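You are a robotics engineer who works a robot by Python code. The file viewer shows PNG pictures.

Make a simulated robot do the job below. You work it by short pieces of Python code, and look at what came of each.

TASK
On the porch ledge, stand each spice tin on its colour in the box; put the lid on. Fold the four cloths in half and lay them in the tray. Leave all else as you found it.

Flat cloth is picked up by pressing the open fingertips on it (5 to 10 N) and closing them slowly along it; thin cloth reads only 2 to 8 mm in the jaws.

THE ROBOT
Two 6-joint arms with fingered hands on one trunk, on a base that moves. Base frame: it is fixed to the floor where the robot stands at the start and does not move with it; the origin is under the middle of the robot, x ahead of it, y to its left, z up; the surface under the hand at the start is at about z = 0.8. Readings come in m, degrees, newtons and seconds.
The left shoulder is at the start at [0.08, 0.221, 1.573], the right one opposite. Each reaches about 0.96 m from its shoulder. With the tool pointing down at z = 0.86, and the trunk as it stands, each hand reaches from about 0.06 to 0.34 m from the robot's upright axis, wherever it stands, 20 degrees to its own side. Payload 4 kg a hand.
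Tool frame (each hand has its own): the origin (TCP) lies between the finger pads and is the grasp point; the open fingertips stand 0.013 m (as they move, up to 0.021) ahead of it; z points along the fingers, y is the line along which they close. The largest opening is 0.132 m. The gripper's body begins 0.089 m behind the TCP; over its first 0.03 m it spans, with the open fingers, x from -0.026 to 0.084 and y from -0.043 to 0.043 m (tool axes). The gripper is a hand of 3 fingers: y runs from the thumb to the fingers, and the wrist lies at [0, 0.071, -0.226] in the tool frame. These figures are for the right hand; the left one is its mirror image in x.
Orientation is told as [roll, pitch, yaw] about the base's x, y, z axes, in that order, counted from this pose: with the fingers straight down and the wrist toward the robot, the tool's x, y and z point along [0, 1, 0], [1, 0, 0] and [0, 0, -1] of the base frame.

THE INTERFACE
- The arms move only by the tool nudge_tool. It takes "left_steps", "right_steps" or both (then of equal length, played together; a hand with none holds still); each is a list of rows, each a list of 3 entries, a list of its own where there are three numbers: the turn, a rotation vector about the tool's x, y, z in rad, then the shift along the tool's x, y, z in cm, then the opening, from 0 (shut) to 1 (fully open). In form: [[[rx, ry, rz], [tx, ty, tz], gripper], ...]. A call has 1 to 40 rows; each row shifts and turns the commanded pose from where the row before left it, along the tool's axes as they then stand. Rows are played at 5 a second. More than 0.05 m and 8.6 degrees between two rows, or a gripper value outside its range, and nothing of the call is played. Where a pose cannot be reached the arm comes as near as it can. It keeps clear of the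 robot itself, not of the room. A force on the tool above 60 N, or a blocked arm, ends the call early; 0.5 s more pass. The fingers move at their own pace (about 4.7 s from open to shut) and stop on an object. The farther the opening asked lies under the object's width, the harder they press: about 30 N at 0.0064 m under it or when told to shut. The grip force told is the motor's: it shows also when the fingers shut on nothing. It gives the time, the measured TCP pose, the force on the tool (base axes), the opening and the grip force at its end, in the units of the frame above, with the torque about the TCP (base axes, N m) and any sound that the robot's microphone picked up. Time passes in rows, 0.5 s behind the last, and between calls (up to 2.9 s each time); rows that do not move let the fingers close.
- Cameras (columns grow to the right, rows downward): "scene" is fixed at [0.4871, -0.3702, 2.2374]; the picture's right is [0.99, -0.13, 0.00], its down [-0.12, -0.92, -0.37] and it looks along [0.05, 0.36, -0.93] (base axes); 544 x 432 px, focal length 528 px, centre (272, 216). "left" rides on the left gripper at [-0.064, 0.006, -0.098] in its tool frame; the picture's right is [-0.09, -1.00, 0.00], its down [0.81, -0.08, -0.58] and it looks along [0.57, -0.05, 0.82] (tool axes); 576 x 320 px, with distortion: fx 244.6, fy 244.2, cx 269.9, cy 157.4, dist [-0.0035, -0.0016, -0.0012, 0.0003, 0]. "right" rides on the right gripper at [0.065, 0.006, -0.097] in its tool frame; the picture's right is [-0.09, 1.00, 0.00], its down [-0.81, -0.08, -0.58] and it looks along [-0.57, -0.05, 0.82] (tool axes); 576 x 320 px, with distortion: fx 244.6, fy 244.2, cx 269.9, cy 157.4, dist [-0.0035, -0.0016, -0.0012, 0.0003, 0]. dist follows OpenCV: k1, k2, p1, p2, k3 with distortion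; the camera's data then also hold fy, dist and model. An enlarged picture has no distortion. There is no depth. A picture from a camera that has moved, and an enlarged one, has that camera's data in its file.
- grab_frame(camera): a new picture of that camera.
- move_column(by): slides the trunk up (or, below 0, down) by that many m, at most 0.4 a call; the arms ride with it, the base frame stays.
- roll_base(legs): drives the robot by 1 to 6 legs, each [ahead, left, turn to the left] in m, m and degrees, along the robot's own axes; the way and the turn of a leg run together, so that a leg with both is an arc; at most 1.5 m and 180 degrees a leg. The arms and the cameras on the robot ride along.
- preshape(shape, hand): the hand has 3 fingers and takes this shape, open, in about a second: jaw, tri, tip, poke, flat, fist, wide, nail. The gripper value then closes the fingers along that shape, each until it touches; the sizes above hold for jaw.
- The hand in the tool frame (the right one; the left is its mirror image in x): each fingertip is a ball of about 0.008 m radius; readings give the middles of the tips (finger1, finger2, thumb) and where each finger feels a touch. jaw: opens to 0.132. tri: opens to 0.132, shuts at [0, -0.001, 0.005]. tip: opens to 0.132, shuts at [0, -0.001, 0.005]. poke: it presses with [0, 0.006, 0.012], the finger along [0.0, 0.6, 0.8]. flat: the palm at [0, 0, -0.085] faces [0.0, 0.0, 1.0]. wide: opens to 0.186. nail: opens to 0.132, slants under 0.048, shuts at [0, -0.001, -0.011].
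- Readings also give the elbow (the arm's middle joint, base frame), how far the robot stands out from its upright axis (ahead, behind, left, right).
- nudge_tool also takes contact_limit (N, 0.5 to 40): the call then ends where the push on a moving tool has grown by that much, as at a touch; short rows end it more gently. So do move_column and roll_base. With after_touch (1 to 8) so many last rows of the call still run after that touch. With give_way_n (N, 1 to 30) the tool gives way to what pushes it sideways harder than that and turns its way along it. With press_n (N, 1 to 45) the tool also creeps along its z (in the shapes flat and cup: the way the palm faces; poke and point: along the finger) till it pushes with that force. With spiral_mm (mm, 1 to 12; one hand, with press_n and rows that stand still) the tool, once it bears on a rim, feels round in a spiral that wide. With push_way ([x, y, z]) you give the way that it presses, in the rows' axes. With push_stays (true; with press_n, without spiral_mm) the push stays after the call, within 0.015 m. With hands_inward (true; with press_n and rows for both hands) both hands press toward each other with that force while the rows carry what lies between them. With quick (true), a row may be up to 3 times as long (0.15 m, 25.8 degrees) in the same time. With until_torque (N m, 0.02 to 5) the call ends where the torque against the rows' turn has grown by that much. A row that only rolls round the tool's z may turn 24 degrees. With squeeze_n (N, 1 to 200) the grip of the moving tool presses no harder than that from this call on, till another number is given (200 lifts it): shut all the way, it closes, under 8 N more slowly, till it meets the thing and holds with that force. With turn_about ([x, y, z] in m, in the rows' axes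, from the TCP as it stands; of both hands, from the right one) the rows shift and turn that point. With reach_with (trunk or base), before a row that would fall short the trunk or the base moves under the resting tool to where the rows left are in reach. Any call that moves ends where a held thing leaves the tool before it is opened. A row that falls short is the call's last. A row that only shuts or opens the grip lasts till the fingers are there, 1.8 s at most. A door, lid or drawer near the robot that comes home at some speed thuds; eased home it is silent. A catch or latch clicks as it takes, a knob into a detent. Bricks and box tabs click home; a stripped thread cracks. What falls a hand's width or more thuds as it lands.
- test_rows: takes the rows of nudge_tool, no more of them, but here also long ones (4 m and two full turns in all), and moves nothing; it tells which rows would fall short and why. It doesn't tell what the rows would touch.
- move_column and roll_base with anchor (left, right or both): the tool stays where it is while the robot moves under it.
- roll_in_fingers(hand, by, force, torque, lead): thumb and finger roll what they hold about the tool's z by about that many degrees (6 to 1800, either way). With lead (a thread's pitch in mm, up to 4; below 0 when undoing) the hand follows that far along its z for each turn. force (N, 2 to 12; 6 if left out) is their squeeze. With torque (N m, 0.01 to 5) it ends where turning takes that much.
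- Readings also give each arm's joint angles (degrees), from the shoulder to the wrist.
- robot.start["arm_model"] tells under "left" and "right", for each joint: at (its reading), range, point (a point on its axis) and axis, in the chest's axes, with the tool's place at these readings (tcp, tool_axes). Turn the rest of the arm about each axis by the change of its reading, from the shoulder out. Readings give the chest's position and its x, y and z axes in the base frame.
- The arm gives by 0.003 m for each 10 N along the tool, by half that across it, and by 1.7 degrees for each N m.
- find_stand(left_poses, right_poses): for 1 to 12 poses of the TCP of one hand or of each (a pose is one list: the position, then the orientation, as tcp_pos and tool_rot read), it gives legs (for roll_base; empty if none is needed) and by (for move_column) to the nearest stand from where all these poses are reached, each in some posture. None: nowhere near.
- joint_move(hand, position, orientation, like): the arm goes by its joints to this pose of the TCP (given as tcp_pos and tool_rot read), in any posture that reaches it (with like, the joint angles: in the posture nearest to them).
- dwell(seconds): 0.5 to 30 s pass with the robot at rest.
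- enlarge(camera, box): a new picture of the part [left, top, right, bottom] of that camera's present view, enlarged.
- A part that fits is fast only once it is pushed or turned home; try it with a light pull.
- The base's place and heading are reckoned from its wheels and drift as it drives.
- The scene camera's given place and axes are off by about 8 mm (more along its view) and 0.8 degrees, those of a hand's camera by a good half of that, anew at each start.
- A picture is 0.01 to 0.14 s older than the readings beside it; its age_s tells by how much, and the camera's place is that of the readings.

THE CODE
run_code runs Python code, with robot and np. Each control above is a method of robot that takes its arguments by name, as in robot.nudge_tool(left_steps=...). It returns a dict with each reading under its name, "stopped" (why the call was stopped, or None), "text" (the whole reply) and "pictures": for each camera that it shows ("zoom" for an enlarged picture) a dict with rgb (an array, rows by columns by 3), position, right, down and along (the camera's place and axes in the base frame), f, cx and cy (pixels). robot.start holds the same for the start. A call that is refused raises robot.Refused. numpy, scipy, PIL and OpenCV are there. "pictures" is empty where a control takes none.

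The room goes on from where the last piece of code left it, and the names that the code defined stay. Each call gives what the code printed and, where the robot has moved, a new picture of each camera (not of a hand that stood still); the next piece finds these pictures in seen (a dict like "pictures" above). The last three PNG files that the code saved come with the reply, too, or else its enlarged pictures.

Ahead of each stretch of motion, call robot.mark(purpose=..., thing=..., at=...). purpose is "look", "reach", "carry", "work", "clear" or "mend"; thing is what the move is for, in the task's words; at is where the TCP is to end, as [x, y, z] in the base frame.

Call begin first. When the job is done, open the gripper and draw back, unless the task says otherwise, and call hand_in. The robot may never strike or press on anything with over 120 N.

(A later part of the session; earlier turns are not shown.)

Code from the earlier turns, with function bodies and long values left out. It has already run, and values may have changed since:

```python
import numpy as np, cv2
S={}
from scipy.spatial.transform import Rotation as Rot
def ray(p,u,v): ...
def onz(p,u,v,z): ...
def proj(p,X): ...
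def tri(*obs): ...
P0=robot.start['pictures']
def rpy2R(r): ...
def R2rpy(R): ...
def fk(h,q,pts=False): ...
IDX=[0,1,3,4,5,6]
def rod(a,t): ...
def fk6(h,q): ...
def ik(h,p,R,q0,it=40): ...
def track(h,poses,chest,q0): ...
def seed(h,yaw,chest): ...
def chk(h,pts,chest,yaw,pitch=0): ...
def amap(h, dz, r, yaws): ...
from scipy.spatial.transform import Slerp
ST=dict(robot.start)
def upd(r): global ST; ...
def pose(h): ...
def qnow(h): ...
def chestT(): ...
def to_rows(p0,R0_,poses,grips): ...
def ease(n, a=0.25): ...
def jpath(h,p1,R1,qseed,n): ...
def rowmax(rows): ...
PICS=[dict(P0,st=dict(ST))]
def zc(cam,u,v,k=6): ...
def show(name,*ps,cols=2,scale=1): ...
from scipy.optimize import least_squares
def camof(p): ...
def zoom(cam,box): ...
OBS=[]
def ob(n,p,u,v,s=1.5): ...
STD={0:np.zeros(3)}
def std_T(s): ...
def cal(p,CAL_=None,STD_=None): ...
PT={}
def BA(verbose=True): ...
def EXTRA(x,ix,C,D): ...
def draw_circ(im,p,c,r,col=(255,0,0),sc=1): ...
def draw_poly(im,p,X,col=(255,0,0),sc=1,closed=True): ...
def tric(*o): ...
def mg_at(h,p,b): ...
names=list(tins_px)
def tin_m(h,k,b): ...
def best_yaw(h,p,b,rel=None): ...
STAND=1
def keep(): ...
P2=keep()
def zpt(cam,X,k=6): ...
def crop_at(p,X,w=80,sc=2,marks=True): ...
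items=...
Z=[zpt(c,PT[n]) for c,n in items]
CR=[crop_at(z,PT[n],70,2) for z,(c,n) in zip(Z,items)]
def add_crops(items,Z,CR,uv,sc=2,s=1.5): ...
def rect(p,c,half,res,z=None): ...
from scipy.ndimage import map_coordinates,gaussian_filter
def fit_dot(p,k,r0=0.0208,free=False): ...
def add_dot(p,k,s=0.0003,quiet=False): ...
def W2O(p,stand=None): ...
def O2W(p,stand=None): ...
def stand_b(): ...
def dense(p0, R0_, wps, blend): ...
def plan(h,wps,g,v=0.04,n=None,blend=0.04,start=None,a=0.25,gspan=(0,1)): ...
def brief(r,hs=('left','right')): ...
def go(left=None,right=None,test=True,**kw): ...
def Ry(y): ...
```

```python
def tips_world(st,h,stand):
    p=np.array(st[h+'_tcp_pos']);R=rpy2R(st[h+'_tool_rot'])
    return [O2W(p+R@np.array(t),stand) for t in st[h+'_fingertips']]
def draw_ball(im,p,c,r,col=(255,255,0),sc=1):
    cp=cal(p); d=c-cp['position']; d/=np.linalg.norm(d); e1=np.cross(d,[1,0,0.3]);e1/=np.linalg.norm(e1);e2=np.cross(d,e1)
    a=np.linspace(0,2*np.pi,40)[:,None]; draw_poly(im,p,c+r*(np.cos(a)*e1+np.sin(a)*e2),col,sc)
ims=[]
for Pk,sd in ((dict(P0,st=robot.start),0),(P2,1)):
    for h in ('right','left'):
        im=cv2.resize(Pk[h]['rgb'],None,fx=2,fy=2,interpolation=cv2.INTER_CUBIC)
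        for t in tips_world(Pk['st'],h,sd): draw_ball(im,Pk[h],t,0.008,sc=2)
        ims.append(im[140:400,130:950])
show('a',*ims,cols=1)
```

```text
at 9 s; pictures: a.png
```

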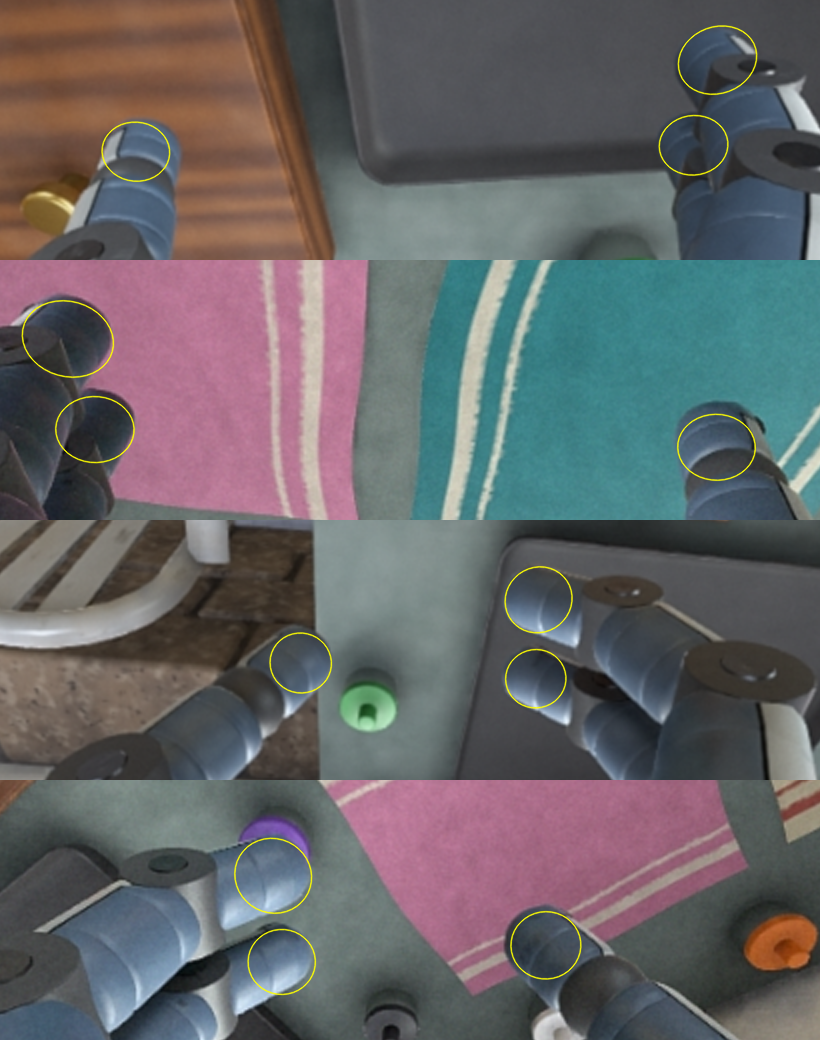

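```python
KOFF={'right':np.array([0,0.002,0]),'left':np.array([0,0.002,0])}
def over(h,Xw,z,yaw,off=None):
    R=Ry(yaw); p=W2O(Xw)-R@(KOFF[h] if off is None else off); p[2]=z; return p,R
YP={'green':118,'purple':-150}
wr=over('right',PT['knob_green'],1.0,118); wl=over('left',PT['knob_purple'],1.0,-150)
rr=plan('right',[wr],(0.35,0.3),n=8); rl=plan('left',[wl],(0.35,0.3),n=8)
robot.mark(purpose='reach',thing='green and purple spice tins',at=[0.679,-0.288,0.849])
go(left=rl,right=rr)
r=upd(robot.move_column(by=-0.09)); brief(r)
```

```text
t 11.7 stopped None
left [0.6235, 0.2683, 1.0004] [-0.1, -0.2, -150.0] F [-0.1, -0.1, 0.4] T [-0.01, -0.01, 0.0] w 0.0388 gf 0.1 q [ -23.  -13.  117.  -31.  -79. -128.]
right [0.6787, -0.2895, 1.0001] [0.1, 0.1, 117.9] F [0.0, -0.3, 0.0] T [0.02, -0.02, -0.01] w 0.0384 gf 0.0 q [  21.   -0.  105.  -26.  -74. -138.]
  chest [0.2133, 0.1268, 1.5523]
t 13.3 stopped None
left [0.6234, 0.2682, 0.9106] [-0.1, -0.2, -150.0] F [0.6, -0.9, 0.1] T [0.12, 0.1, 0.05] w 0.0388 gf 0.1 q [ -23.  -13.  117.  -31.  -80. -128.]
right [0.6791, -0.2898, 0.9101] [0.1, 0.1, 117.9] F [-0.2, 0.0, 0.0] T [-0.01, -0.04, 0.01] w 0.0384 gf 0.1 q [  21.   -0.  105.  -26.  -74. -138.]
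  chest [0.2135, 0.1268, 1.4622]
at 13 s; pictures: scene, right, left
```

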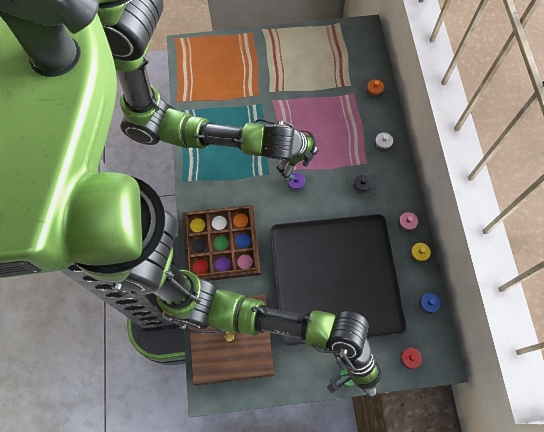

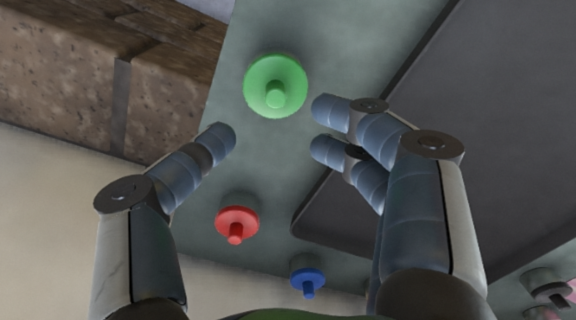

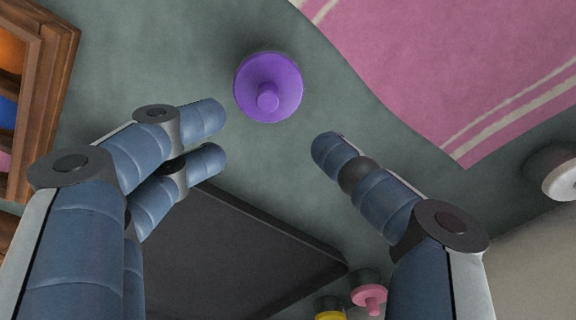

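```python
P3=keep()
def tin_overlay(p,c,col=(255,255,0)):
    im=p['rgb'].copy()
    for dz,r in ((0,.0075),(-.0185,.0075),(-.0185,.025),(-.051,.024)): draw_circ(im,p,np.array(c)+[0,0,dz],r,col)
    u,v=proj(cal(p),c); cv2.drawMarker(im,(int(round(u)),int(round(v))),col,cv2.MARKER_CROSS,8,1)
    return im
zg=zpt('right',PT['knob_green']-[0,0,0.015],4); zp=zpt('left',PT['knob_purple']-[0,0,0.015],4)
zr=zpt('right',PT['knob_red'],6); zb=zpt('right',PT['knob_blue'],6)
show('a',tin_overlay(zg,PT['knob_green']),tin_overlay(zp,PT['knob_purple']),tin_overlay(zr,PT['knob_red']),tin_overlay(zb,PT['knob_blue']))
print(proj(cal(zg),PT['knob_green']),proj(cal(zp),PT['knob_purple']))
```

```text
[289.0657 190.1059] [286.5303 193.5882]
at 13 s; pictures: a.png
```

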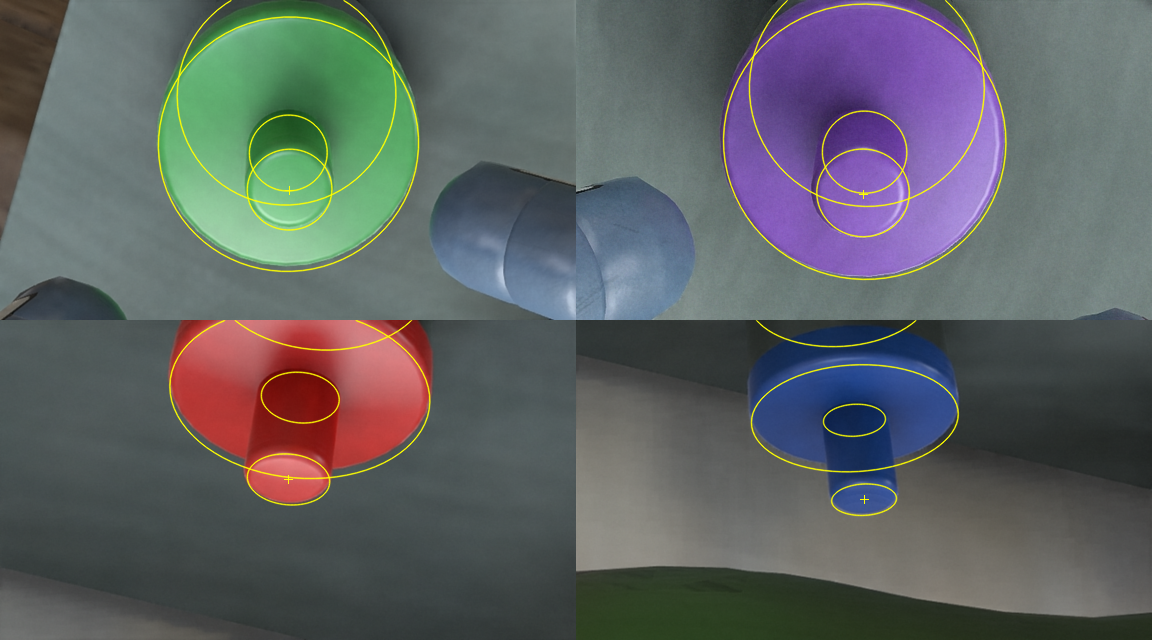

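```python
ob('knob_green',zg,289,189,2);ob('knob_purple',zp,284,193,2);ob('knob_red',zr,288,159,2);ob('knob_blue',zb,288,179,2)
BA(False)
ZG=0.848
still=lambda g,n=1:[[[0,0,0],[0,0,0],g] for _ in range(n)]
rr=plan('right',[over('right',PT['knob_green'],ZG,118)],0.3,n=4)+still(0.3)+still(0,2)
rl=plan('left',[over('left',PT['knob_purple'],ZG,-150)],0.3,n=4)+still(0.3)+still(0,2)
r=go(left=rl,right=rr,squeeze_n=12); print(r['text'])
```

```text
bad [] rms 0.25475786141922085
t 16.0 stopped None
left [0.6235, 0.268, 0.8479] [0.1, 0.1, -150.0] F [-0.4, 0.0, 0.8] T [-0.03, -0.08, 0.01] w 0.0296 gf 12.0 q [ -23.  -14.  107.  -33.  -70. -122.]
right [0.6795, -0.2899, 0.848] [-0.2, -0.3, 117.9] F [-0.6, -0.5, 0.6] T [0.03, -0.01, 0.02] w 0.0296 gf 11.9 q [  21.   -0.   95.  -28.  -65. -134.]
  chest [0.213, 0.1269, 1.4623]
t: 16.0
left_tcp_pos: [0.6235, 0.268, 0.8479]
left_tool_rot: [0.1, 0.1, -150.0]
left_force: [-0.4, 0.0, 0.8]
left_mean force: [-0.34, -0.13, 0.65]
left_torque: [-0.03, -0.08, 0.01]
left_width: 0.0296
left_grip_force: 12.0
left_shape: jaw
left_fingertips: [[-0.0114, 0.0251, 0.0052], [0.012, 0.0251, 0.0061], [-0.0003, -0.0246, 0.0038]]
left_touch: [[-0.0065, 0.0243, 0.0154], [0.0063, 0.0233, 0.0139], [0.0012, -0.0247, 0.0152]]
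left_joint angles: [-23.2, -13.5, 0.0, 107.3, -33.1, -70.3, -122.0]
left_elbow: [0.244, 0.368, 1.089]
right_tcp_pos: [0.6795, -0.2899, 0.848]
right_tool_rot: [-0.2, -0.3, 117.9]
right_force: [-0.6, -0.5, 0.6]
right_mean force: [-0.28, -0.15, 0.36]
right_torque: [0.03, -0.01, 0.02]
right_width: 0.0296
right_grip_force: 11.9
right_shape: jaw
right_fingertips: [[0.0121, 0.0248, 0.0057], [-0.013, 0.0254, 0.0046], [0.0005, -0.023, 0.0039]]
right_touch: [[0.0082, 0.0254, 0.0147], [-0.0068, 0.024, 0.0141], [0.0011, -0.0255, 0.0154]]
right_joint angles: [21.0, -0.5, 0.0, 94.8, -27.5, -64.9, -133.5]
right_elbow: [0.324, -0.106, 1.087]
left joints allow a turn about the tool's z of: [30.0, -70.0]
right joints allow a turn about the tool's z of: [80.0, -30.0]
trunk travel left (down, up): [-0.715, 0.125]
robot x, y, heading: [0.2127, 0.1262, 0.1]
stands out: [0.51, 0.29, 0.31, 0.48]
chest position: [0.213, 0.1269, 1.4623]
chest axes: [[1.0, 0.0017, -0.0013], [-0.0017, 1.0, 0.0004], [0.0013, -0.0004, 1.0]]
at 16 s; pictures: scene, right, left
```

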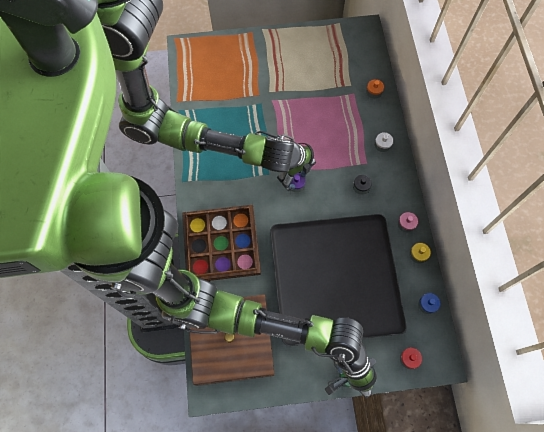

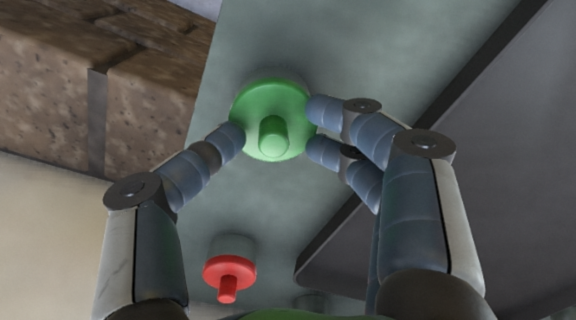

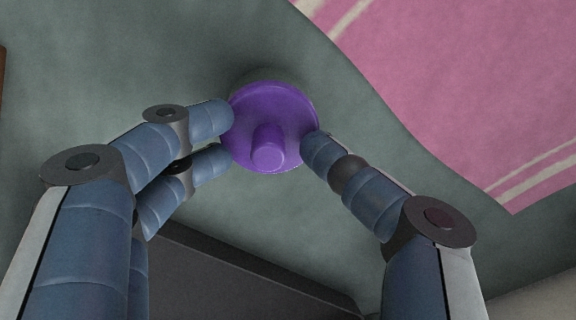

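```python
robot.mark(purpose='mend',thing='grip on the green and purple tins',at=[0.6795,-0.29,0.8515])
ZG=0.8515
rows=still(0.27)+[[[0,0,0],[0,0,-0.35],0.27]]+still(0.27)+still(0,2)
r=go(left=rows,right=rows,squeeze_n=12)
for h in ('left','right'): print(r[h+'_fingertips'],r.get(h+'_touch'))
```

```text
t 19.8 stopped None
left [0.6235, 0.2677, 0.851] [0.1, 0.1, -150.0] F [0.6, -0.1, -0.1] T [0.03, 0.06, 0.0] w 0.0068 gf 12.1 q [ -23.  -14.  108.  -33.  -71. -122.]
right [0.6797, -0.29, 0.8509] [-0.2, -0.3, 117.9] F [-0.1, 0.0, -0.3] T [-0.04, -0.02, -0.02] w 0.0095 gf 7.9 q [  21.   -0.   95.  -27.  -65. -134.]
  chest [0.2133, 0.1268, 1.4623]
[[-0.0119, 0.0091, 0.0051], [0.0123, 0.0086, 0.0054], [-0.0002, -0.0131, 0.003]] [[-0.0068, 0.0048, 0.0043], [0.0068, 0.004, 0.005], [-0.0009, -0.0064, 0.0029]]
[[0.0115, 0.0092, 0.0045], [-0.012, 0.0081, 0.0044], [0.0004, -0.0139, 0.0025]] [[0.0068, 0.0049, 0.0043], [-0.0065, 0.005, 0.004], [0.0007, -0.0082, 0.0035]]
at 20 s; pictures: scene, right, left
```

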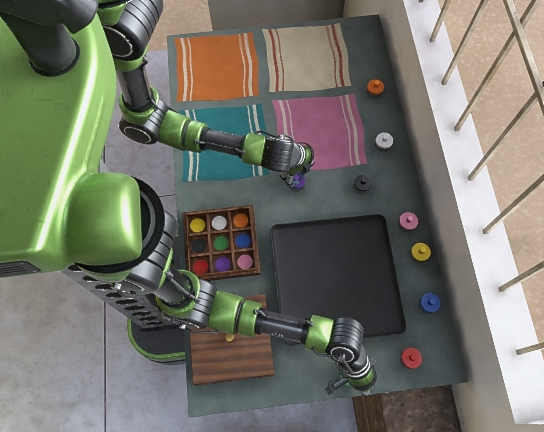

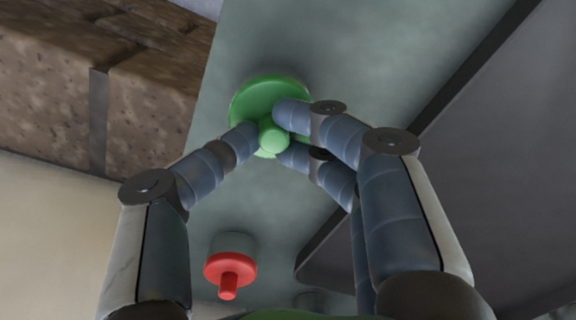

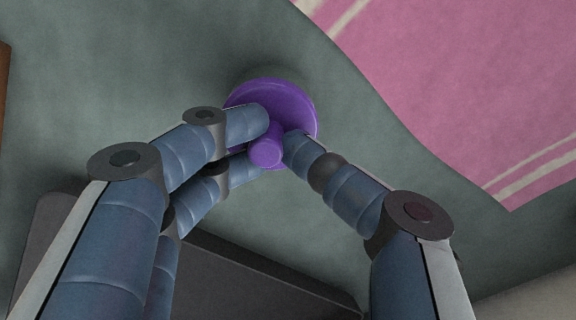

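```python
KOFF={'right':np.array([0,0.0005,0]),'left':np.array([0,0.0005,0])}
ZG=0.851; ZT=0.925; ZP=ZG+0.0085
def up(h,z):
    p,R=pose(h); p=p.copy(); p[2]=z; return p,Ry(R2rpy(R)[2])
yg=183
wr=[up('right',ZT),over('right',PT['dot_green'],ZT,yg),over('right',PT['dot_green'],0.892,yg)]
rr=plan('right',wr,0,v=0.04); n=len(rr)
wl=[up('left',ZT),over('left',[0.60,0.27,0],ZT,-150)]
rl=plan('left',wl,0,n=6); rl+=still(0,n-len(rl))
print(n,rowmax(rr))
robot.mark(purpose='carry',thing='green spice tin',at=list(W2O(PT['dot_green'])[:2])+[ZP])
r=go(left=rl,right=rr)
for h in ('left','right'): print(r[h+'_fingertips'],r.get(h+'_touch'))
```

```text
20 (np.float64(3.7508068429669246), np.float64(4.904868113160385))
t 24.4 stopped None
left [0.6013, 0.2686, 0.9251] [0.1, 0.1, -150.0] F [-0.2, 0.1, -0.7] T [-0.03, -0.03, -0.01] w 0.0068 gf 12.0 q [ -25.  -16.  122.  -32.  -82. -127.]
right [0.3853, 0.1118, 0.891] [0.0, 0.1, -176.9] F [-0.2, 0.1, -0.5] T [-0.05, -0.01, 0.0] w 0.008 gf 11.9 q [ -84.  -28.  125.  -40.  -89. -102.]
  chest [0.2122, 0.1272, 1.4623]
[[-0.0119, 0.0091, 0.0051], [0.0123, 0.0086, 0.0054], [-0.0002, -0.0131, 0.003]] [[-0.006, 0.0061, 0.004], [0.0066, 0.0048, 0.0051], [-0.0004, -0.007, 0.0043]]
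[[0.0116, 0.0077, 0.0047], [-0.0124, 0.007, 0.0044], [0.0004, -0.0139, 0.0025]] [[0.0063, 0.0042, 0.0057], [-0.006, 0.0038, 0.0032], [0.0004, -0.0083, 0.0045]]
at 24 s; pictures: scene, right, left
```

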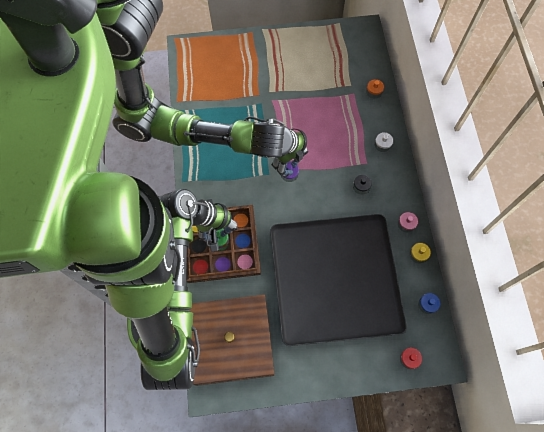

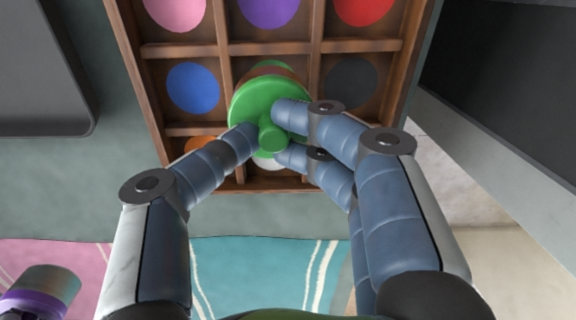

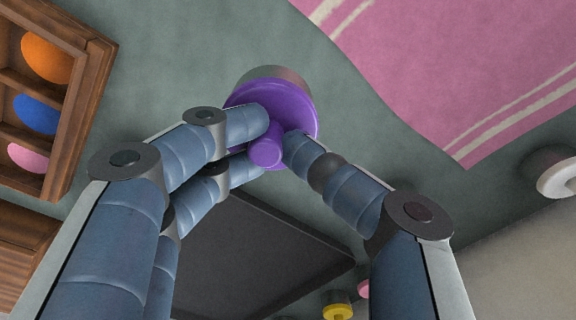

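```python
P4=keep()
def tool_axes_overlay(p,h,off,tilt=(0,0),col=(255,255,0),im=None):
    im=p['rgb'].copy() if im is None else im
    tp,R=pose(h); Rt=R@Rot.from_rotvec([tilt[0],tilt[1],0]).as_matrix(); c=tp+R@np.array(off)
    a=np.linspace(0,2*np.pi,73)
    for dz,r in ((0,.0075),(.019,.025),(.026,.025),(.051,.024)):
        X=c+np.c_[r*np.cos(a),r*np.sin(a),np.full(73,dz)]@Rt.T
        draw_poly(im,p,[O2W(x) for x in X],col)
    return im
zr=zc('right',270,105,2.6); zl=zc('left',270,115,2.6)
for k in ('blue','black','pink','purple','red'): add_dot(P4['right'],k)
add_dot(P4['left'],'orange')
a=tool_axes_overlay(zr,'right',[0,0.0005,-0.001]); b=tool_axes_overlay(zl,'left',[0,0.0005,-0.001])
for k in names: draw_circ(a,zr,PT['dot_'+k],0.021,(0,255,255))
show('a',a,b,cols=1,scale=1.6)
```

```text
right blue [ 0.5 -0.3  0. ] 0.021 61
right pink [ 0.4 -0.   0. ] 0.021 42
left orange [-0.2  0.4  0. ] 0.0211 50
at 24 s; pictures: a.png
```

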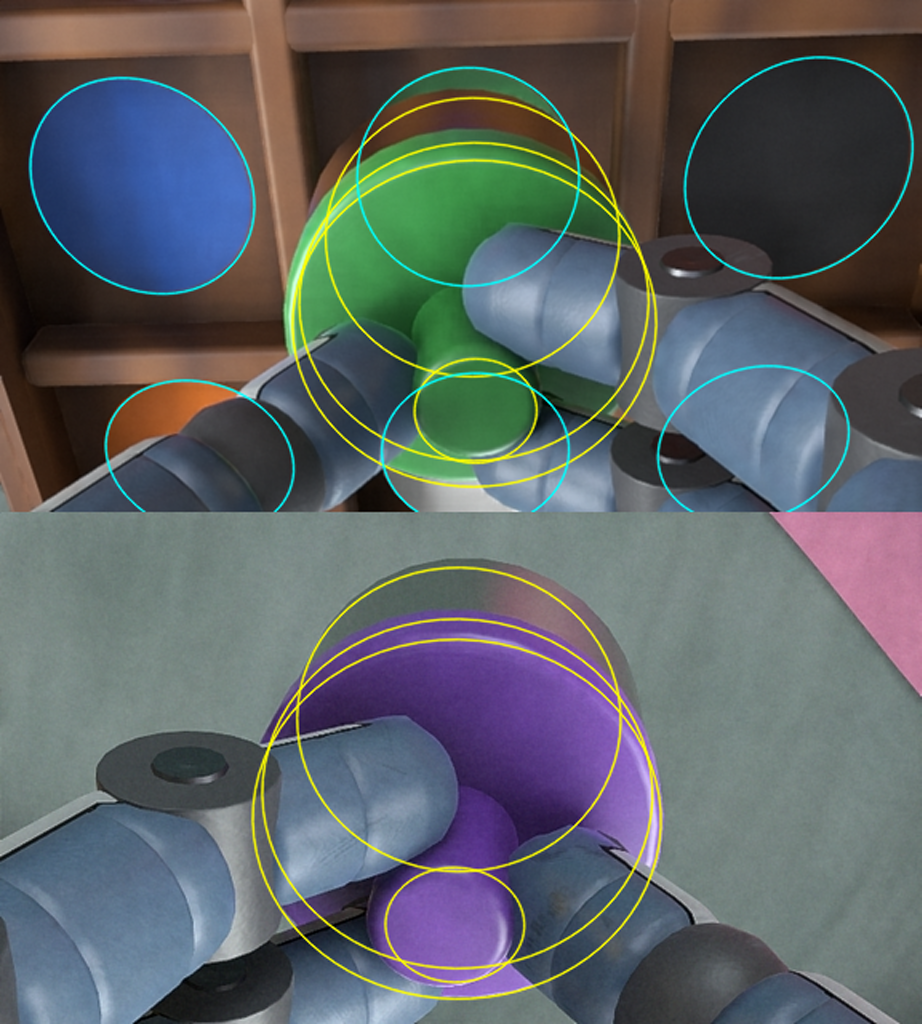

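```python
BA(False)
KOFF['right']=np.array([0,-0.0003,0])
def cur_yaw(h): return R2rpy(pose(h)[1])[2]
def lower_rows(h,k,z=None):
    z=ZP-0.0012 if z is None else z
    tgt=over(h,PT['dot_'+k],z,cur_yaw(h)); mid=(np.r_[tgt[0][:2],pose(h)[0][2]-0.006],tgt[1])
    return plan(h,[mid,tgt],0,n=7,blend=0.002)
r=go(right=lower_rows('right','green'),contact_limit=4); print(r.get('right_touch'))
```

```text
bad [] rms 0.26348346879519274
t 26.2 stopped None
right [0.3856, 0.1126, 0.8605] [0.0, 0.1, -177.0] F [0.7, 0.4, 2.2] T [0.0, -0.02, 0.01] w 0.008 gf 12.0 q [-84. -28. 120. -40. -86. -98.]
  chest [0.2122, 0.1274, 1.4624]
[[0.0068, 0.0041, 0.0057], [-0.0062, 0.0036, 0.0042], [0.0003, -0.0073, 0.0051]]
at 26 s; pictures: scene, right
```

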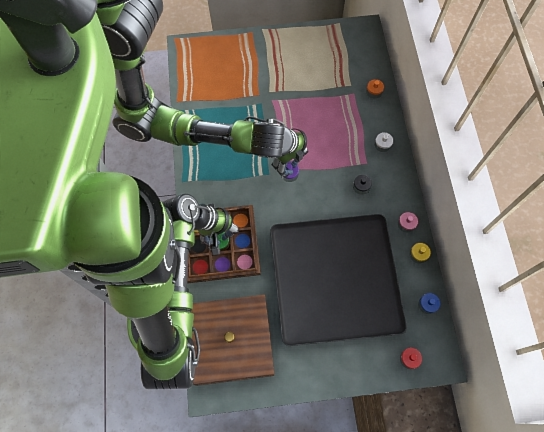

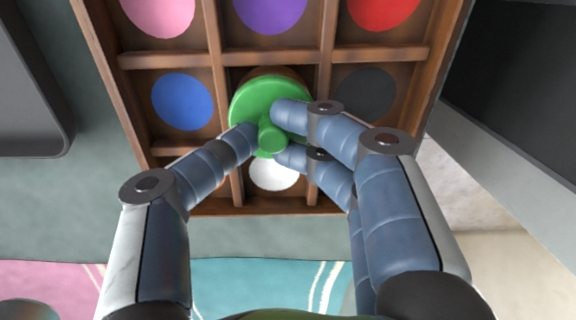

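```python
GO=0.23; ZG=0.8515
def rollout(h,rows,start=None):
    p,R=start or pose(h); out=[]
    for r in rows:
        p=p+R@np.array(r[1])/100; R=R@Rot.from_rotvec(r[0]).as_matrix(); out.append((p,R))
    return out
def armpts(h,rows):
    c,C=chestT(); q=qnow(h); out=[]; mm=99
    for p,R in rollout(h,rows):
        q,e,mg,P=ik(h,C.T@(p-c),C.T@R,q); P=P@C.T+c; mm=min(mm,mg if e<1e-3 else -99)
        s=1 if h=='right' else -1
        pts=[p,p+R@[0,0,-0.05],p+R@[0,0,-0.1],p+R@[s*0.06,0,-0.1],p+R@[0,0.02,-0.16],P[4],(P[4]+P[2])/2,P[2]]
        out.append(np.array(pts))
    return np.array(out),mm
def gap(rl,rr):
    A,ml=armpts('left',rl); B,mr=armpts('right',rr)
    d=np.linalg.norm(A[:,:,None]-B[:,None],axis=-1).min((1,2)); return round(d.min(),3),int(d.argmin()),round(ml,1),round(mr,1)
def pad(rows,n,front=0):
    rows=still(rows[0][2] if front and rows else 0,front)+rows if front else rows
    return rows+still(rows[-1][2],n-len(rows))
def pick_yaw(h,k): return best_yaw(h,np.r_[W2O(PT['knob_'+k])[:2],ZG],stand_b())[0]
def cell_yaw(h,k): return best_yaw(h,np.r_[W2O(PT['dot_'+k])[:2],ZT],stand_b())[0]
def leave_and_reach(h,k,yaw=None):
    yaw=pick_yaw(h,k) if yaw is None else yaw
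    w=[up(h,ZT-0.005),over(h,PT['knob_'+k],0.905,yaw),over(h,PT['knob_'+k],ZG,yaw)]
    return still(GO,1)+plan(h,w,GO,v=0.044,blend=[0.035,0.03])
def carry_rows(h,k,yaw=None):
    yaw=cell_yaw(h,k) if yaw is None else yaw
    w=([up(h,ZT+0.003)] if pose(h)[0][2]<0.9 else [])+[over(h,PT['dot_'+k],ZT+0.003,yaw),over(h,PT['dot_'+k],0.892,yaw)]
    return plan(h,w,0,v=0.044,blend=[0.035,0.022] if len(w)==3 else [0.022])
ra=leave_and_reach('right','red'); rb=carry_rows('left','purple')
n=max(len(ra),len(rb)); ra=pad(ra,n); rb=pad(rb,n,front=n-len(rb))
print(n,rowmax(ra),rowmax(rb),gap(rb,ra))
robot.mark(purpose='carry',thing='purple spice tin (right hand lets go of the green and reaches for the red)',at=list(W2O(PT['dot_purple'])[:2])+[ZP])
if gap(rb,ra)[0]>0.16: r=go(left=rb,right=ra)
```

```text
23 (np.float64(3.986528544085801), np.float64(4.140275679855618)) (np.float64(3.869318230630103), np.float64(6.525174571290722)) (np.float64(0.203), 3, np.float64(20.2), np.float64(16.3))
t 32.5 stopped None
left [0.3861, 0.0493, 0.8921] [-0.3, -0.3, 158.4] F [0.1, -0.7, -1.2] T [0.07, 0.0, 0.03] w 0.0068 gf 12.5 q [ -84.  -16.  117.  -35.  -82. -118.]
right [0.8455, -0.2646, 0.849] [0.1, 0.0, 121.6] F [0.1, 0.1, -0.2] T [-0.03, 0.01, 0.02] w 0.0319 gf 0.1 q [  12.   24.   62.  -32.  -60. -124.]
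  chest [0.2138, 0.1266, 1.4623]
at 32 s; pictures: scene, right, left
```

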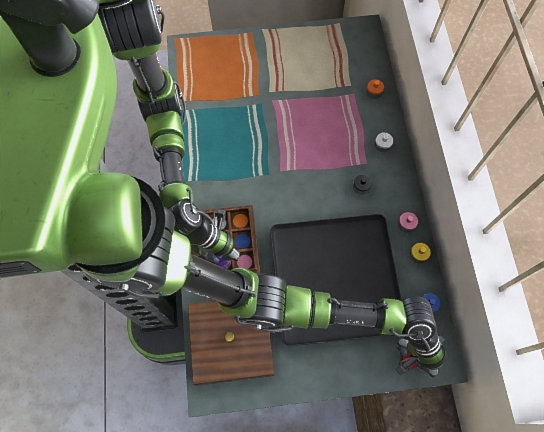

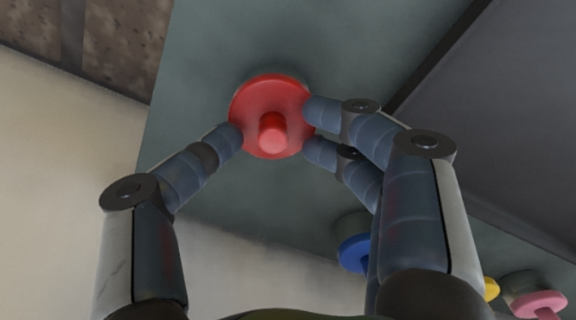

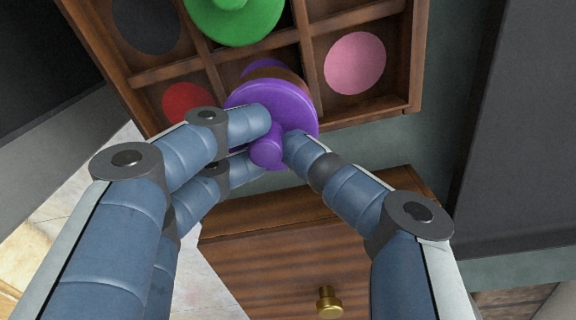

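```python
_pose=pose; CMD={}
def pose(h): return CMD[h] if h in CMD else _pose(h)
def hover_check(h,k,name='a'):
    Pk=keep(); z=zc(h,270,105,2.2)
    for kk in names:
        if kk not in DONE and kk!=k: add_dot(Pk[h],kk)
    tp=_pose(h)
    a=tool_axes_overlay(z,h,KOFF[h]+[0,0,-0.001])
    for kk in names: 
        if kk not in DONE: draw_circ(a,z,PT['dot_'+kk],0.021,(0,255,255))
        else: draw_circ(a,z,PT['dot_'+kk]+[0,0,0.032],0.025,(255,0,255))
    o='left' if h=='right' else 'right'; ims=[a]
    if o in Pk:
        z2=zc(o,270,125,2.6); ims.append(tool_axes_overlay(z2,o,KOFF[o]+[0,0,_pose(o)[0][2]-0.852]))
    show(name,*ims,cols=1,scale=1.4)
DONE=['green']
hover_check('left','purple')
```

```text
left pink [-1.  -0.7  0. ] 0.021 88
left black [-0.8 -0.7  0. ] 0.0209 49
at 32 s; pictures: a.png
```

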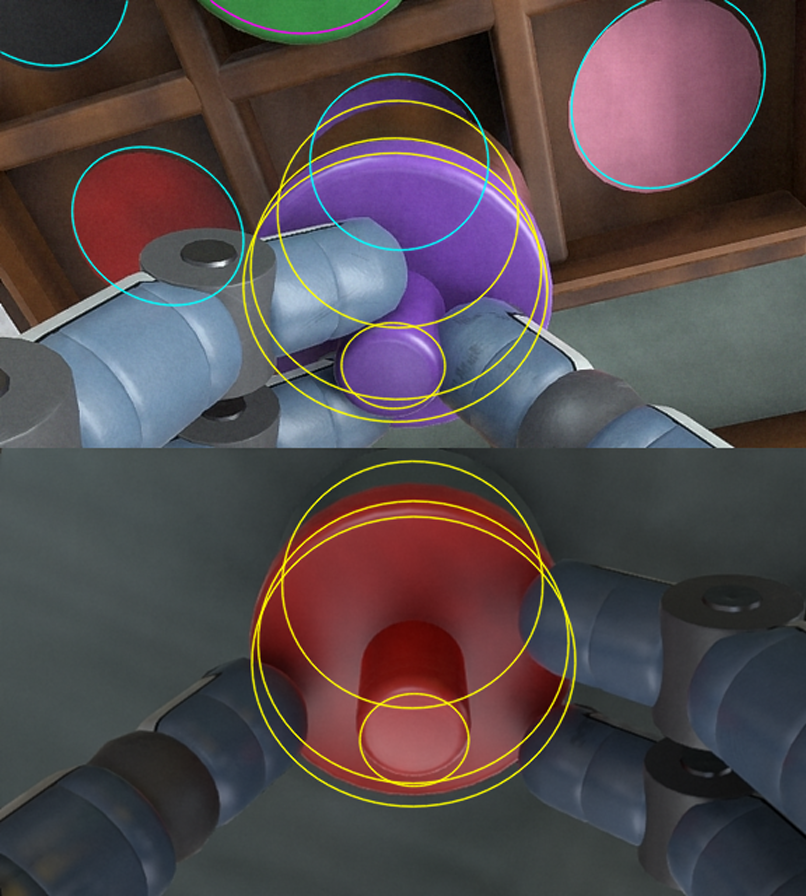

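```python
BA(False)
KOFF['left']=np.array([0,-0.0003,0]); COFF={'left':np.array([-0.0006,-0.0004,0]),'right':np.zeros(3)}
ZP=0.8605
def lower_rows(h,k,z=None):
    z=ZP-0.0012 if z is None else z
    tgt=over(h,PT['dot_'+k]+COFF[h],z,cur_yaw(h)); mid=(np.r_[tgt[0][:2],pose(h)[0][2]-0.006],tgt[1])
    return plan(h,[mid,tgt],0,n=7,blend=0.002)
def close_rows(h,n,k=None):
    p,R=pose(h); dz=ZG-p[2]
    first=[[[0,0,0],(R.T@[0,0,dz]*100).tolist(),GO]] if abs(dz)>0.0008 else []
    return first+still(0,n-len(first))
def place_and_close(h,k,close=True):
    o='left' if h=='right' else 'right'
    a={h:lower_rows(h,k)}
    if close: a[o]=close_rows(o,len(a[h]))
    end=rollout(h,a[h])[-1]
    r=go(**a,contact_limit=5)
    if r['stopped'] is None: CMD[h]=end
    print('touch',r.get(o+'_touch'),r.get(h+'_touch')); return r
r=place_and_close('left','purple')
```

```text
bad [] rms 0.29317935783797167
t 34.7 stopped None
left [0.3844, 0.0493, 0.86] [0.2, -0.2, 158.4] F [0.8, -0.5, 2.3] T [0.03, -0.02, 0.02] w 0.0068 gf 12.4 q [ -84.  -17.  112.  -36.  -77. -115.]
right [0.8453, -0.265, 0.8508] [0.1, 0.0, 121.6] F [0.2, -0.4, -0.2] T [0.02, 0.0, 0.0] w 0.0076 gf 8.3 q [  12.   24.   62.  -32.  -61. -124.]
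  chest [0.2138, 0.1266, 1.4624]
touch [[0.0075, 0.0057, 0.005], [-0.006, 0.0048, 0.0052], [0.001, -0.0065, 0.0028]] [[-0.0067, 0.005, 0.0051], [0.0075, 0.0033, 0.0057], [0.0004, -0.0079, 0.0036]]
at 35 s; pictures: scene, right, left
```

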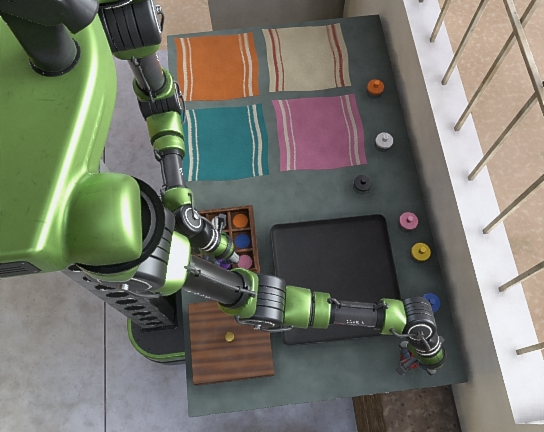

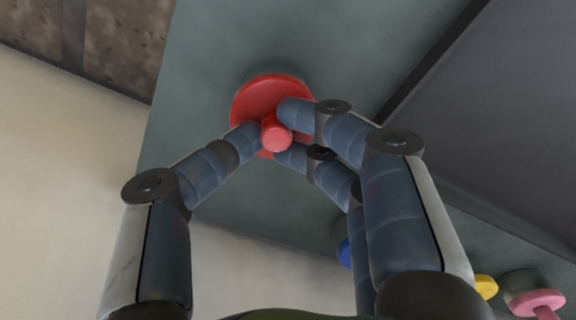

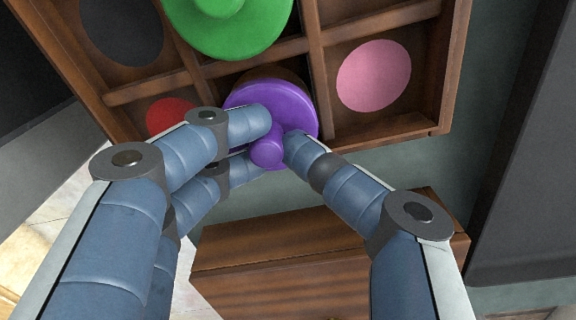

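```python
def radial(h,p):
    b=stand_b(); s=1 if h=='left' else -1
    return np.degrees(np.arctan2(p[1]-(b[1]+s*0.221),p[0]-(b[0]+0.075)))
def relyaw(h,p,R):
    s=1 if h=='left' else -1
    return (s*(radial(h,p)-R2rpy(R)[2]))%360
def vias(h,w0,w1,fr=(0.33,0.66)):
    s=1 if h=='left' else -1; r0,r1=relyaw(h,*w0),relyaw(h,*w1); out=[]
    for f in fr:
        p=w0[0]*(1-f)+w1[0]*f; out.append((p,Ry(radial(h,p)-s*(r0*(1-f)+r1*f))))
    return out
def leave_and_reach(h,k,yaw=None):
    yaw=pick_yaw(h,k) if yaw is None else yaw
    w0=up(h,ZT-0.005); w1=over(h,PT['knob_'+k],0.905,yaw)
    w=[w0]+vias(h,w0,w1)+[w1,over(h,PT['knob_'+k],ZG,yaw)]
    return still(GO,1)+plan(h,w,GO,v=0.044,blend=[0.035,0,0,0.03])
def carry_rows(h,k,yaw=None):
    yaw=cell_yaw(h,k) if yaw is None else yaw; X=PT['dot_'+k]+COFF[h]
    w0=up(h,ZT+0.003); w1=over(h,X,ZT+0.003,yaw)
    return plan(h,[w0]+vias(h,w0,w1)+[w1,over(h,X,0.892,yaw)],0,v=0.044,blend=[0.035,0,0,0.022])
def swap(h,knext,kcarry,yawn=None,yawc=None):
    o='left' if h=='right' else 'right'
    ra=leave_and_reach(h,knext,yawn); rb=carry_rows(o,kcarry,yawc)
    for extra in range(0,10):
        n=max(len(ra),len(rb))+extra; A=pad(ra,n); Bq=pad(rb,n,front=n-len(rb)); a={h:A,o:Bq}
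        g=gap(a['left'],a['right'])
        if g[0]>0.19: break
    print(n,rowmax(A),rowmax(Bq),g)
    assert g[0]>0.19 and min(g[2:])>3
    robot.mark(purpose='carry',thing=kcarry+' spice tin (other hand lets go and reaches for the '+knext+' tin)',at=list(W2O(PT['dot_'+kcarry])[:2])+[ZP])
    r=go(**a); CMD.clear(); return r
DONE.append('purple')
r=swap('left','black','red')
```

```text
25 (np.float64(4.002507706440125), np.float64(7.031923670588595)) (np.float64(4.042097830418907), np.float64(7.719838202066347)) (np.float64(0.199), 5, np.float64(23.1), np.float64(2.0))
Traceback (most recent call last):
  File "code34", line 34, in <module>
    r=swap('left','black','red')
  File "code34", line 30, in swap
    assert g[0]>0.19 and min(g[2:])>3
           ^^^^^^^^^^^^^^^^^^^^^^^^^^
AssertionError
at 35 s; pictures: none, as the robot has not moved
```

```python
hover_check('right','red')
```

```text
code21:8: RuntimeWarning: overflow encountered in cast
  uv=proj(cal(p),np.c_[X.ravel(),Y.ravel(),np.full(X.size,z)]).astype(np.float32)
at 35 s; pictures: a.png
```

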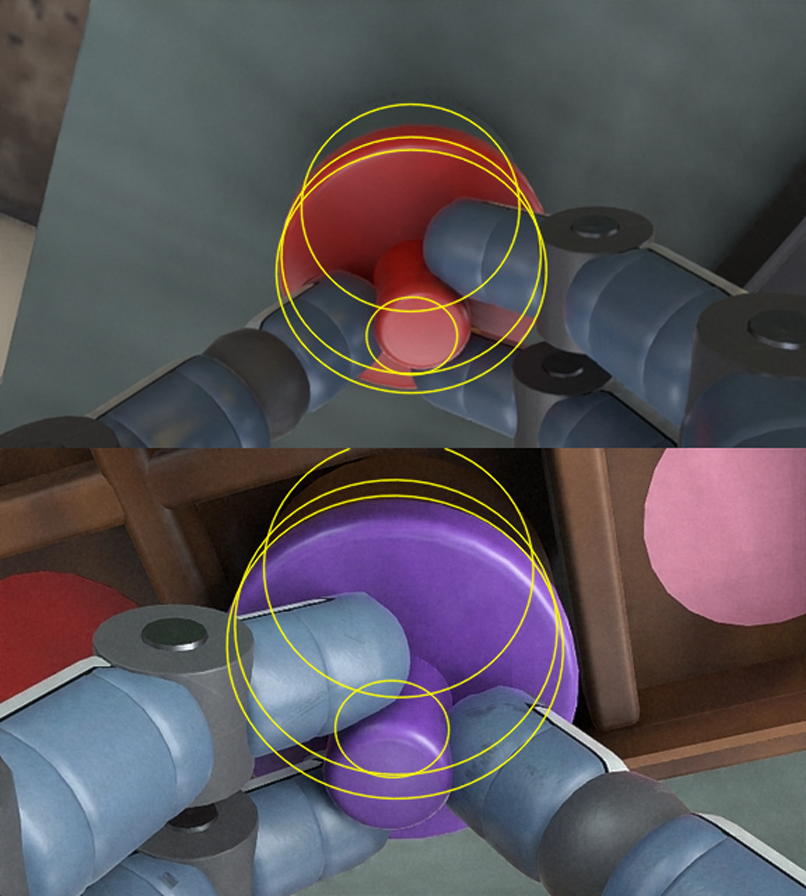

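```python
def vias(h,w0,w1,fr=(0.25,0.5,0.75),mix=0.4):
    s=1 if h=='left' else -1; r0,r1=relyaw(h,*w0),relyaw(h,*w1); out=[]; b=stand_b(); sh=np.array([b[0]+0.075,b[1]+s*0.221])
    a0,a1=radial(h,w0[0]),radial(h,w1[0]); d0,d1=np.linalg.norm(w0[0][:2]-sh),np.linalg.norm(w1[0][:2]-sh)
    for f in fr:
        p=w0[0]*(1-f)+w1[0]*f; a=np.radians(a0*(1-f)+a1*f); pp=sh+(d0*(1-f)+d1*f)*np.array([np.cos(a),np.sin(a)])
        p[:2]=p[:2]*(1-mix)+pp*mix; out.append((p,Ry(radial(h,p)-s*(r0*(1-f)+r1*f))))
    return out
def leave_and_reach(h,k,yaw=None):
    yaw=pick_yaw(h,k) if yaw is None else yaw
    w0=up(h,ZT-0.005); w1=over(h,PT['knob_'+k],0.905,yaw)
    return still(GO,1)+plan(h,[w0]+vias(h,w0,w1)+[w1,over(h,PT['knob_'+k],ZG,yaw)],GO,v=0.044,blend=[0.035,.1,.1,.1,0.03])
def carry_rows(h,k,yaw=None):
    yaw=cell_yaw(h,k) if yaw is None else yaw; X=PT['dot_'+k]+COFF[h]
    w0=up(h,ZT); w1=over(h,X,ZT,yaw)
    return plan(h,[w0]+vias(h,w0,w1)+[w1,over(h,X,0.892,yaw)],0,v=0.044,blend=[0.035,.1,.1,.1,0.022])
print(cell_yaw('right','red'))
for y in (180,186,192): print(y,armpts('right',carry_rows('right','red',y))[1])
r=swap('left','black','red',yawc=186)
```

```text
186.83303821116823
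180 2.6482893800939564
186 2.058479257835245
192 1.728915904391755
28 (np.float64(4.035131619279289), np.float64(6.821008025851938)) (np.float64(4.019251947190007), np.float64(7.686656813315631)) (np.float64(0.203), 13, np.float64(23.1), np.float64(2.1))
Traceback (most recent call last):
  File "code36", line 19, in <module>
    r=swap('left','black','red',yawc=186)
  File "code34", line 30, in swap
    assert g[0]>0.19 and min(g[2:])>3
           ^^^^^^^^^^^^^^^^^^^^^^^^^^
AssertionError
at 35 s; pictures: none, as the robot has not moved
```

```python
def qlist(h,rows,step=1):
    c,C=chestT(); q=qnow(h)
    for i,(p,R) in enumerate(rollout(h,rows)):
        q,e,mg,P=ik(h,C.T@(p-c),C.T@R,q)
        if i%step==0 or i==len(rows)-1: print(i,p.round(3),R2rpy(R).round(),q.round(),round(mg,1),round(e,4))
rows=carry_rows('right','red',186); qlist('right',rows,2)
print(robot.test_rows(right_steps=rows)['text'])
```

```text
0 [ 0.845 -0.265  0.859] [  0.   0. 122.] [  12.   25.   63.  -32.  -62. -125.] 47.4 0.0001
2 [ 0.845 -0.265  0.896] [  0.   0. 122.] [  12.   24.   70.  -30.  -67. -128.] 43.6 0.0
4 [ 0.823 -0.238  0.925] [  0.   0. 123.] [  10.   19.   82.  -30.  -74. -131.] 40.9 0.0
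6 [ 0.772 -0.176  0.925] [  0.   0. 125.] [   3.   10.   95.  -31.  -79. -129.] 35.8 0.0
8 [ 0.715 -0.12   0.925] [  0.   0. 128.] [  -4.    1.  106.  -33.  -83. -126.] 31.7 0.0
10 [ 0.652 -0.071  0.925] [  0.   0. 132.] [ -13.   -8.  115.  -35.  -86. -123.] 28.8 0.0
12 [ 0.584 -0.029  0.925] [  0.   0. 137.] [ -25.  -17.  123.  -37.  -89. -117.] 24.3 0.0
14 [0.511 0.003 0.925] [  0.   0. 146.] [ -40.  -26.  129.  -38.  -90. -111.] 17.9 0.0
16 [0.441 0.027 0.925] [  0.   0. 157.] [ -60.  -33.  133.  -40.  -94. -102.] 14.0 0.0
18 [0.378 0.041 0.925] [  0.   0. 172.] [-83. -37. 135. -40. -97. -95.] 11.8 0.0
20 [0.332 0.049 0.924] [   0.    0. -176.] [-101.  -38.  135.  -40. -100.  -89.] 5.7 0.0
22 [0.322 0.051 0.9  ] [   0.    0. -174.] [-105.  -38.  131.  -40.  -98.  -85.] 2.1 0.0
23 [0.322 0.051 0.892] [   0.    0. -174.] [-105.  -38.  130.  -40.  -97.  -84.] 2.1 0.0001
right hand would fall short: row 18, 19, 20, 21, 22, 23, 24 (row 18: the arm would meet the other arm; short by 0.022 m and 5.0 degrees; the last pose is in reach with the trunk moved by 0.1 m; with reach_with the robot looks for a place from which the rows are in reach)
right fingertips at the last pose, as now bent (base frame): [[0.314, 0.04, 0.888], [0.315, 0.064, 0.888], [0.336, 0.054, 0.89]]
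at 35 s; pictures: scene
```

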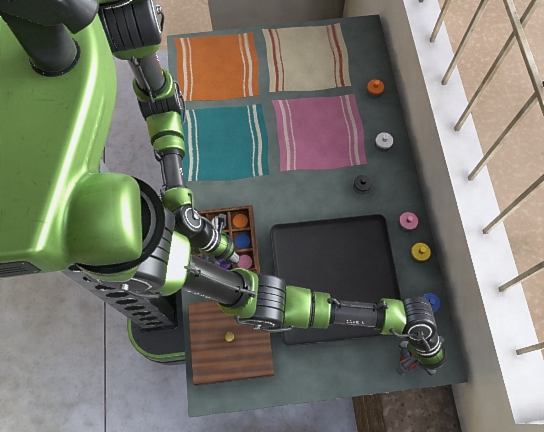

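```python
def swap(h,knext,kcarry,yawn=None,yawc=None):
    o='left' if h=='right' else 'right'
    ra=leave_and_reach(h,knext,yawn); rb=carry_rows(o,kcarry,yawc)
    for extra in range(0,10):
        n=max(len(ra),len(rb))+extra; A=pad(ra,n); Bq=pad(rb,n,front=n-len(rb)); a={h:A,o:Bq}
        g=gap(a['left'],a['right'])
        if g[0]>0.18: break
    print(n,rowmax(A),rowmax(Bq),g)
    assert g[0]>0.18 and min(g[2:])>1.5
    robot.mark(purpose='carry',thing=kcarry+' spice tin (other hand lets go and reaches for the '+knext+' tin)',at=list(W2O(PT['dot_'+kcarry])[:2])+[ZP])
    r=go(**a); CMD.clear(); return r
for y in (165,170,175): print(y,armpts('right',carry_rows('right','red',y))[1])
r=swap('left','black','red',yawc=172)
```

```text
165 1.625557963568511
170 4.102969605330529
175 3.3092188255515254
27 (np.float64(4.035131619279289), np.float64(6.821008025851938)) (np.float64(4.100374512511345), np.float64(7.8264274531477245)) (np.float64(0.195), 13, np.float64(23.1), np.float64(3.8))
t 41.5 stopped None
left [0.8123, 0.2348, 0.8504] [0.3, -0.1, -142.1] F [-0.8, -0.7, 0.1] T [0.09, -0.13, 0.0] w 0.0323 gf 0.1 q [ -19.   17.   73.  -35.  -69. -117.]
right [0.3235, 0.0519, 0.8931] [0.2, -0.3, 172.0] F [-0.5, 0.2, -0.8] T [-0.04, -0.06, 0.01] w 0.0068 gf 7.5 q [-104.  -35.  129.  -38. -107.  -76.]
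  chest [0.2135, 0.1266, 1.4623]
at 42 s; pictures: scene, right, left
```

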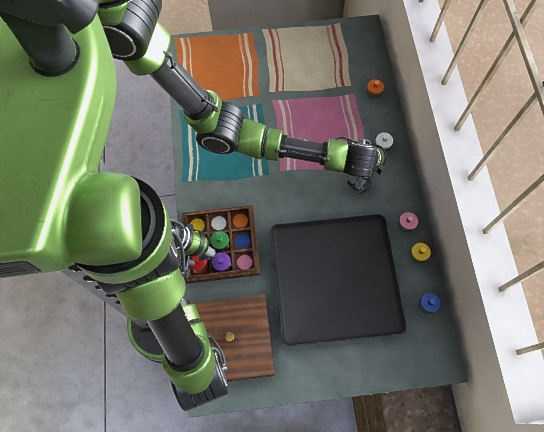

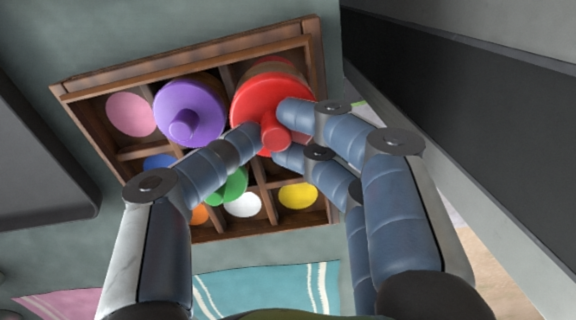

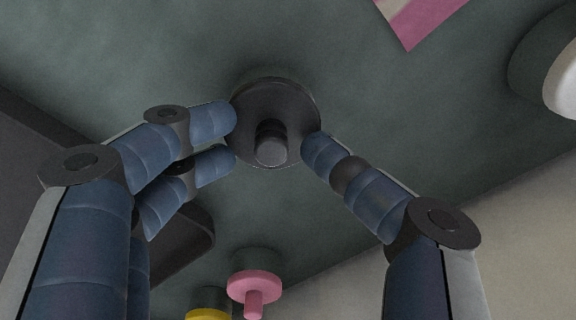

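```python
hover_check('right','red'); print(ST['right_touch'],ST['right_fingertips'])
```

```text
right yellow [-1.2 -1.3  0. ] 0.0211 59
right pink [-1.9 -0.8  0. ] 0.0209 61
right white [-1.3 -1.9  0. ] 0.0212 60
[[0.0078, 0.0064, 0.004], [-0.0063, 0.0035, 0.0047], [0.0012, -0.0065, 0.0042]] [[0.0121, 0.0112, 0.0052], [-0.0123, 0.0058, 0.005], [0.0002, -0.0131, 0.0032]]
at 42 s; pictures: a.png
```

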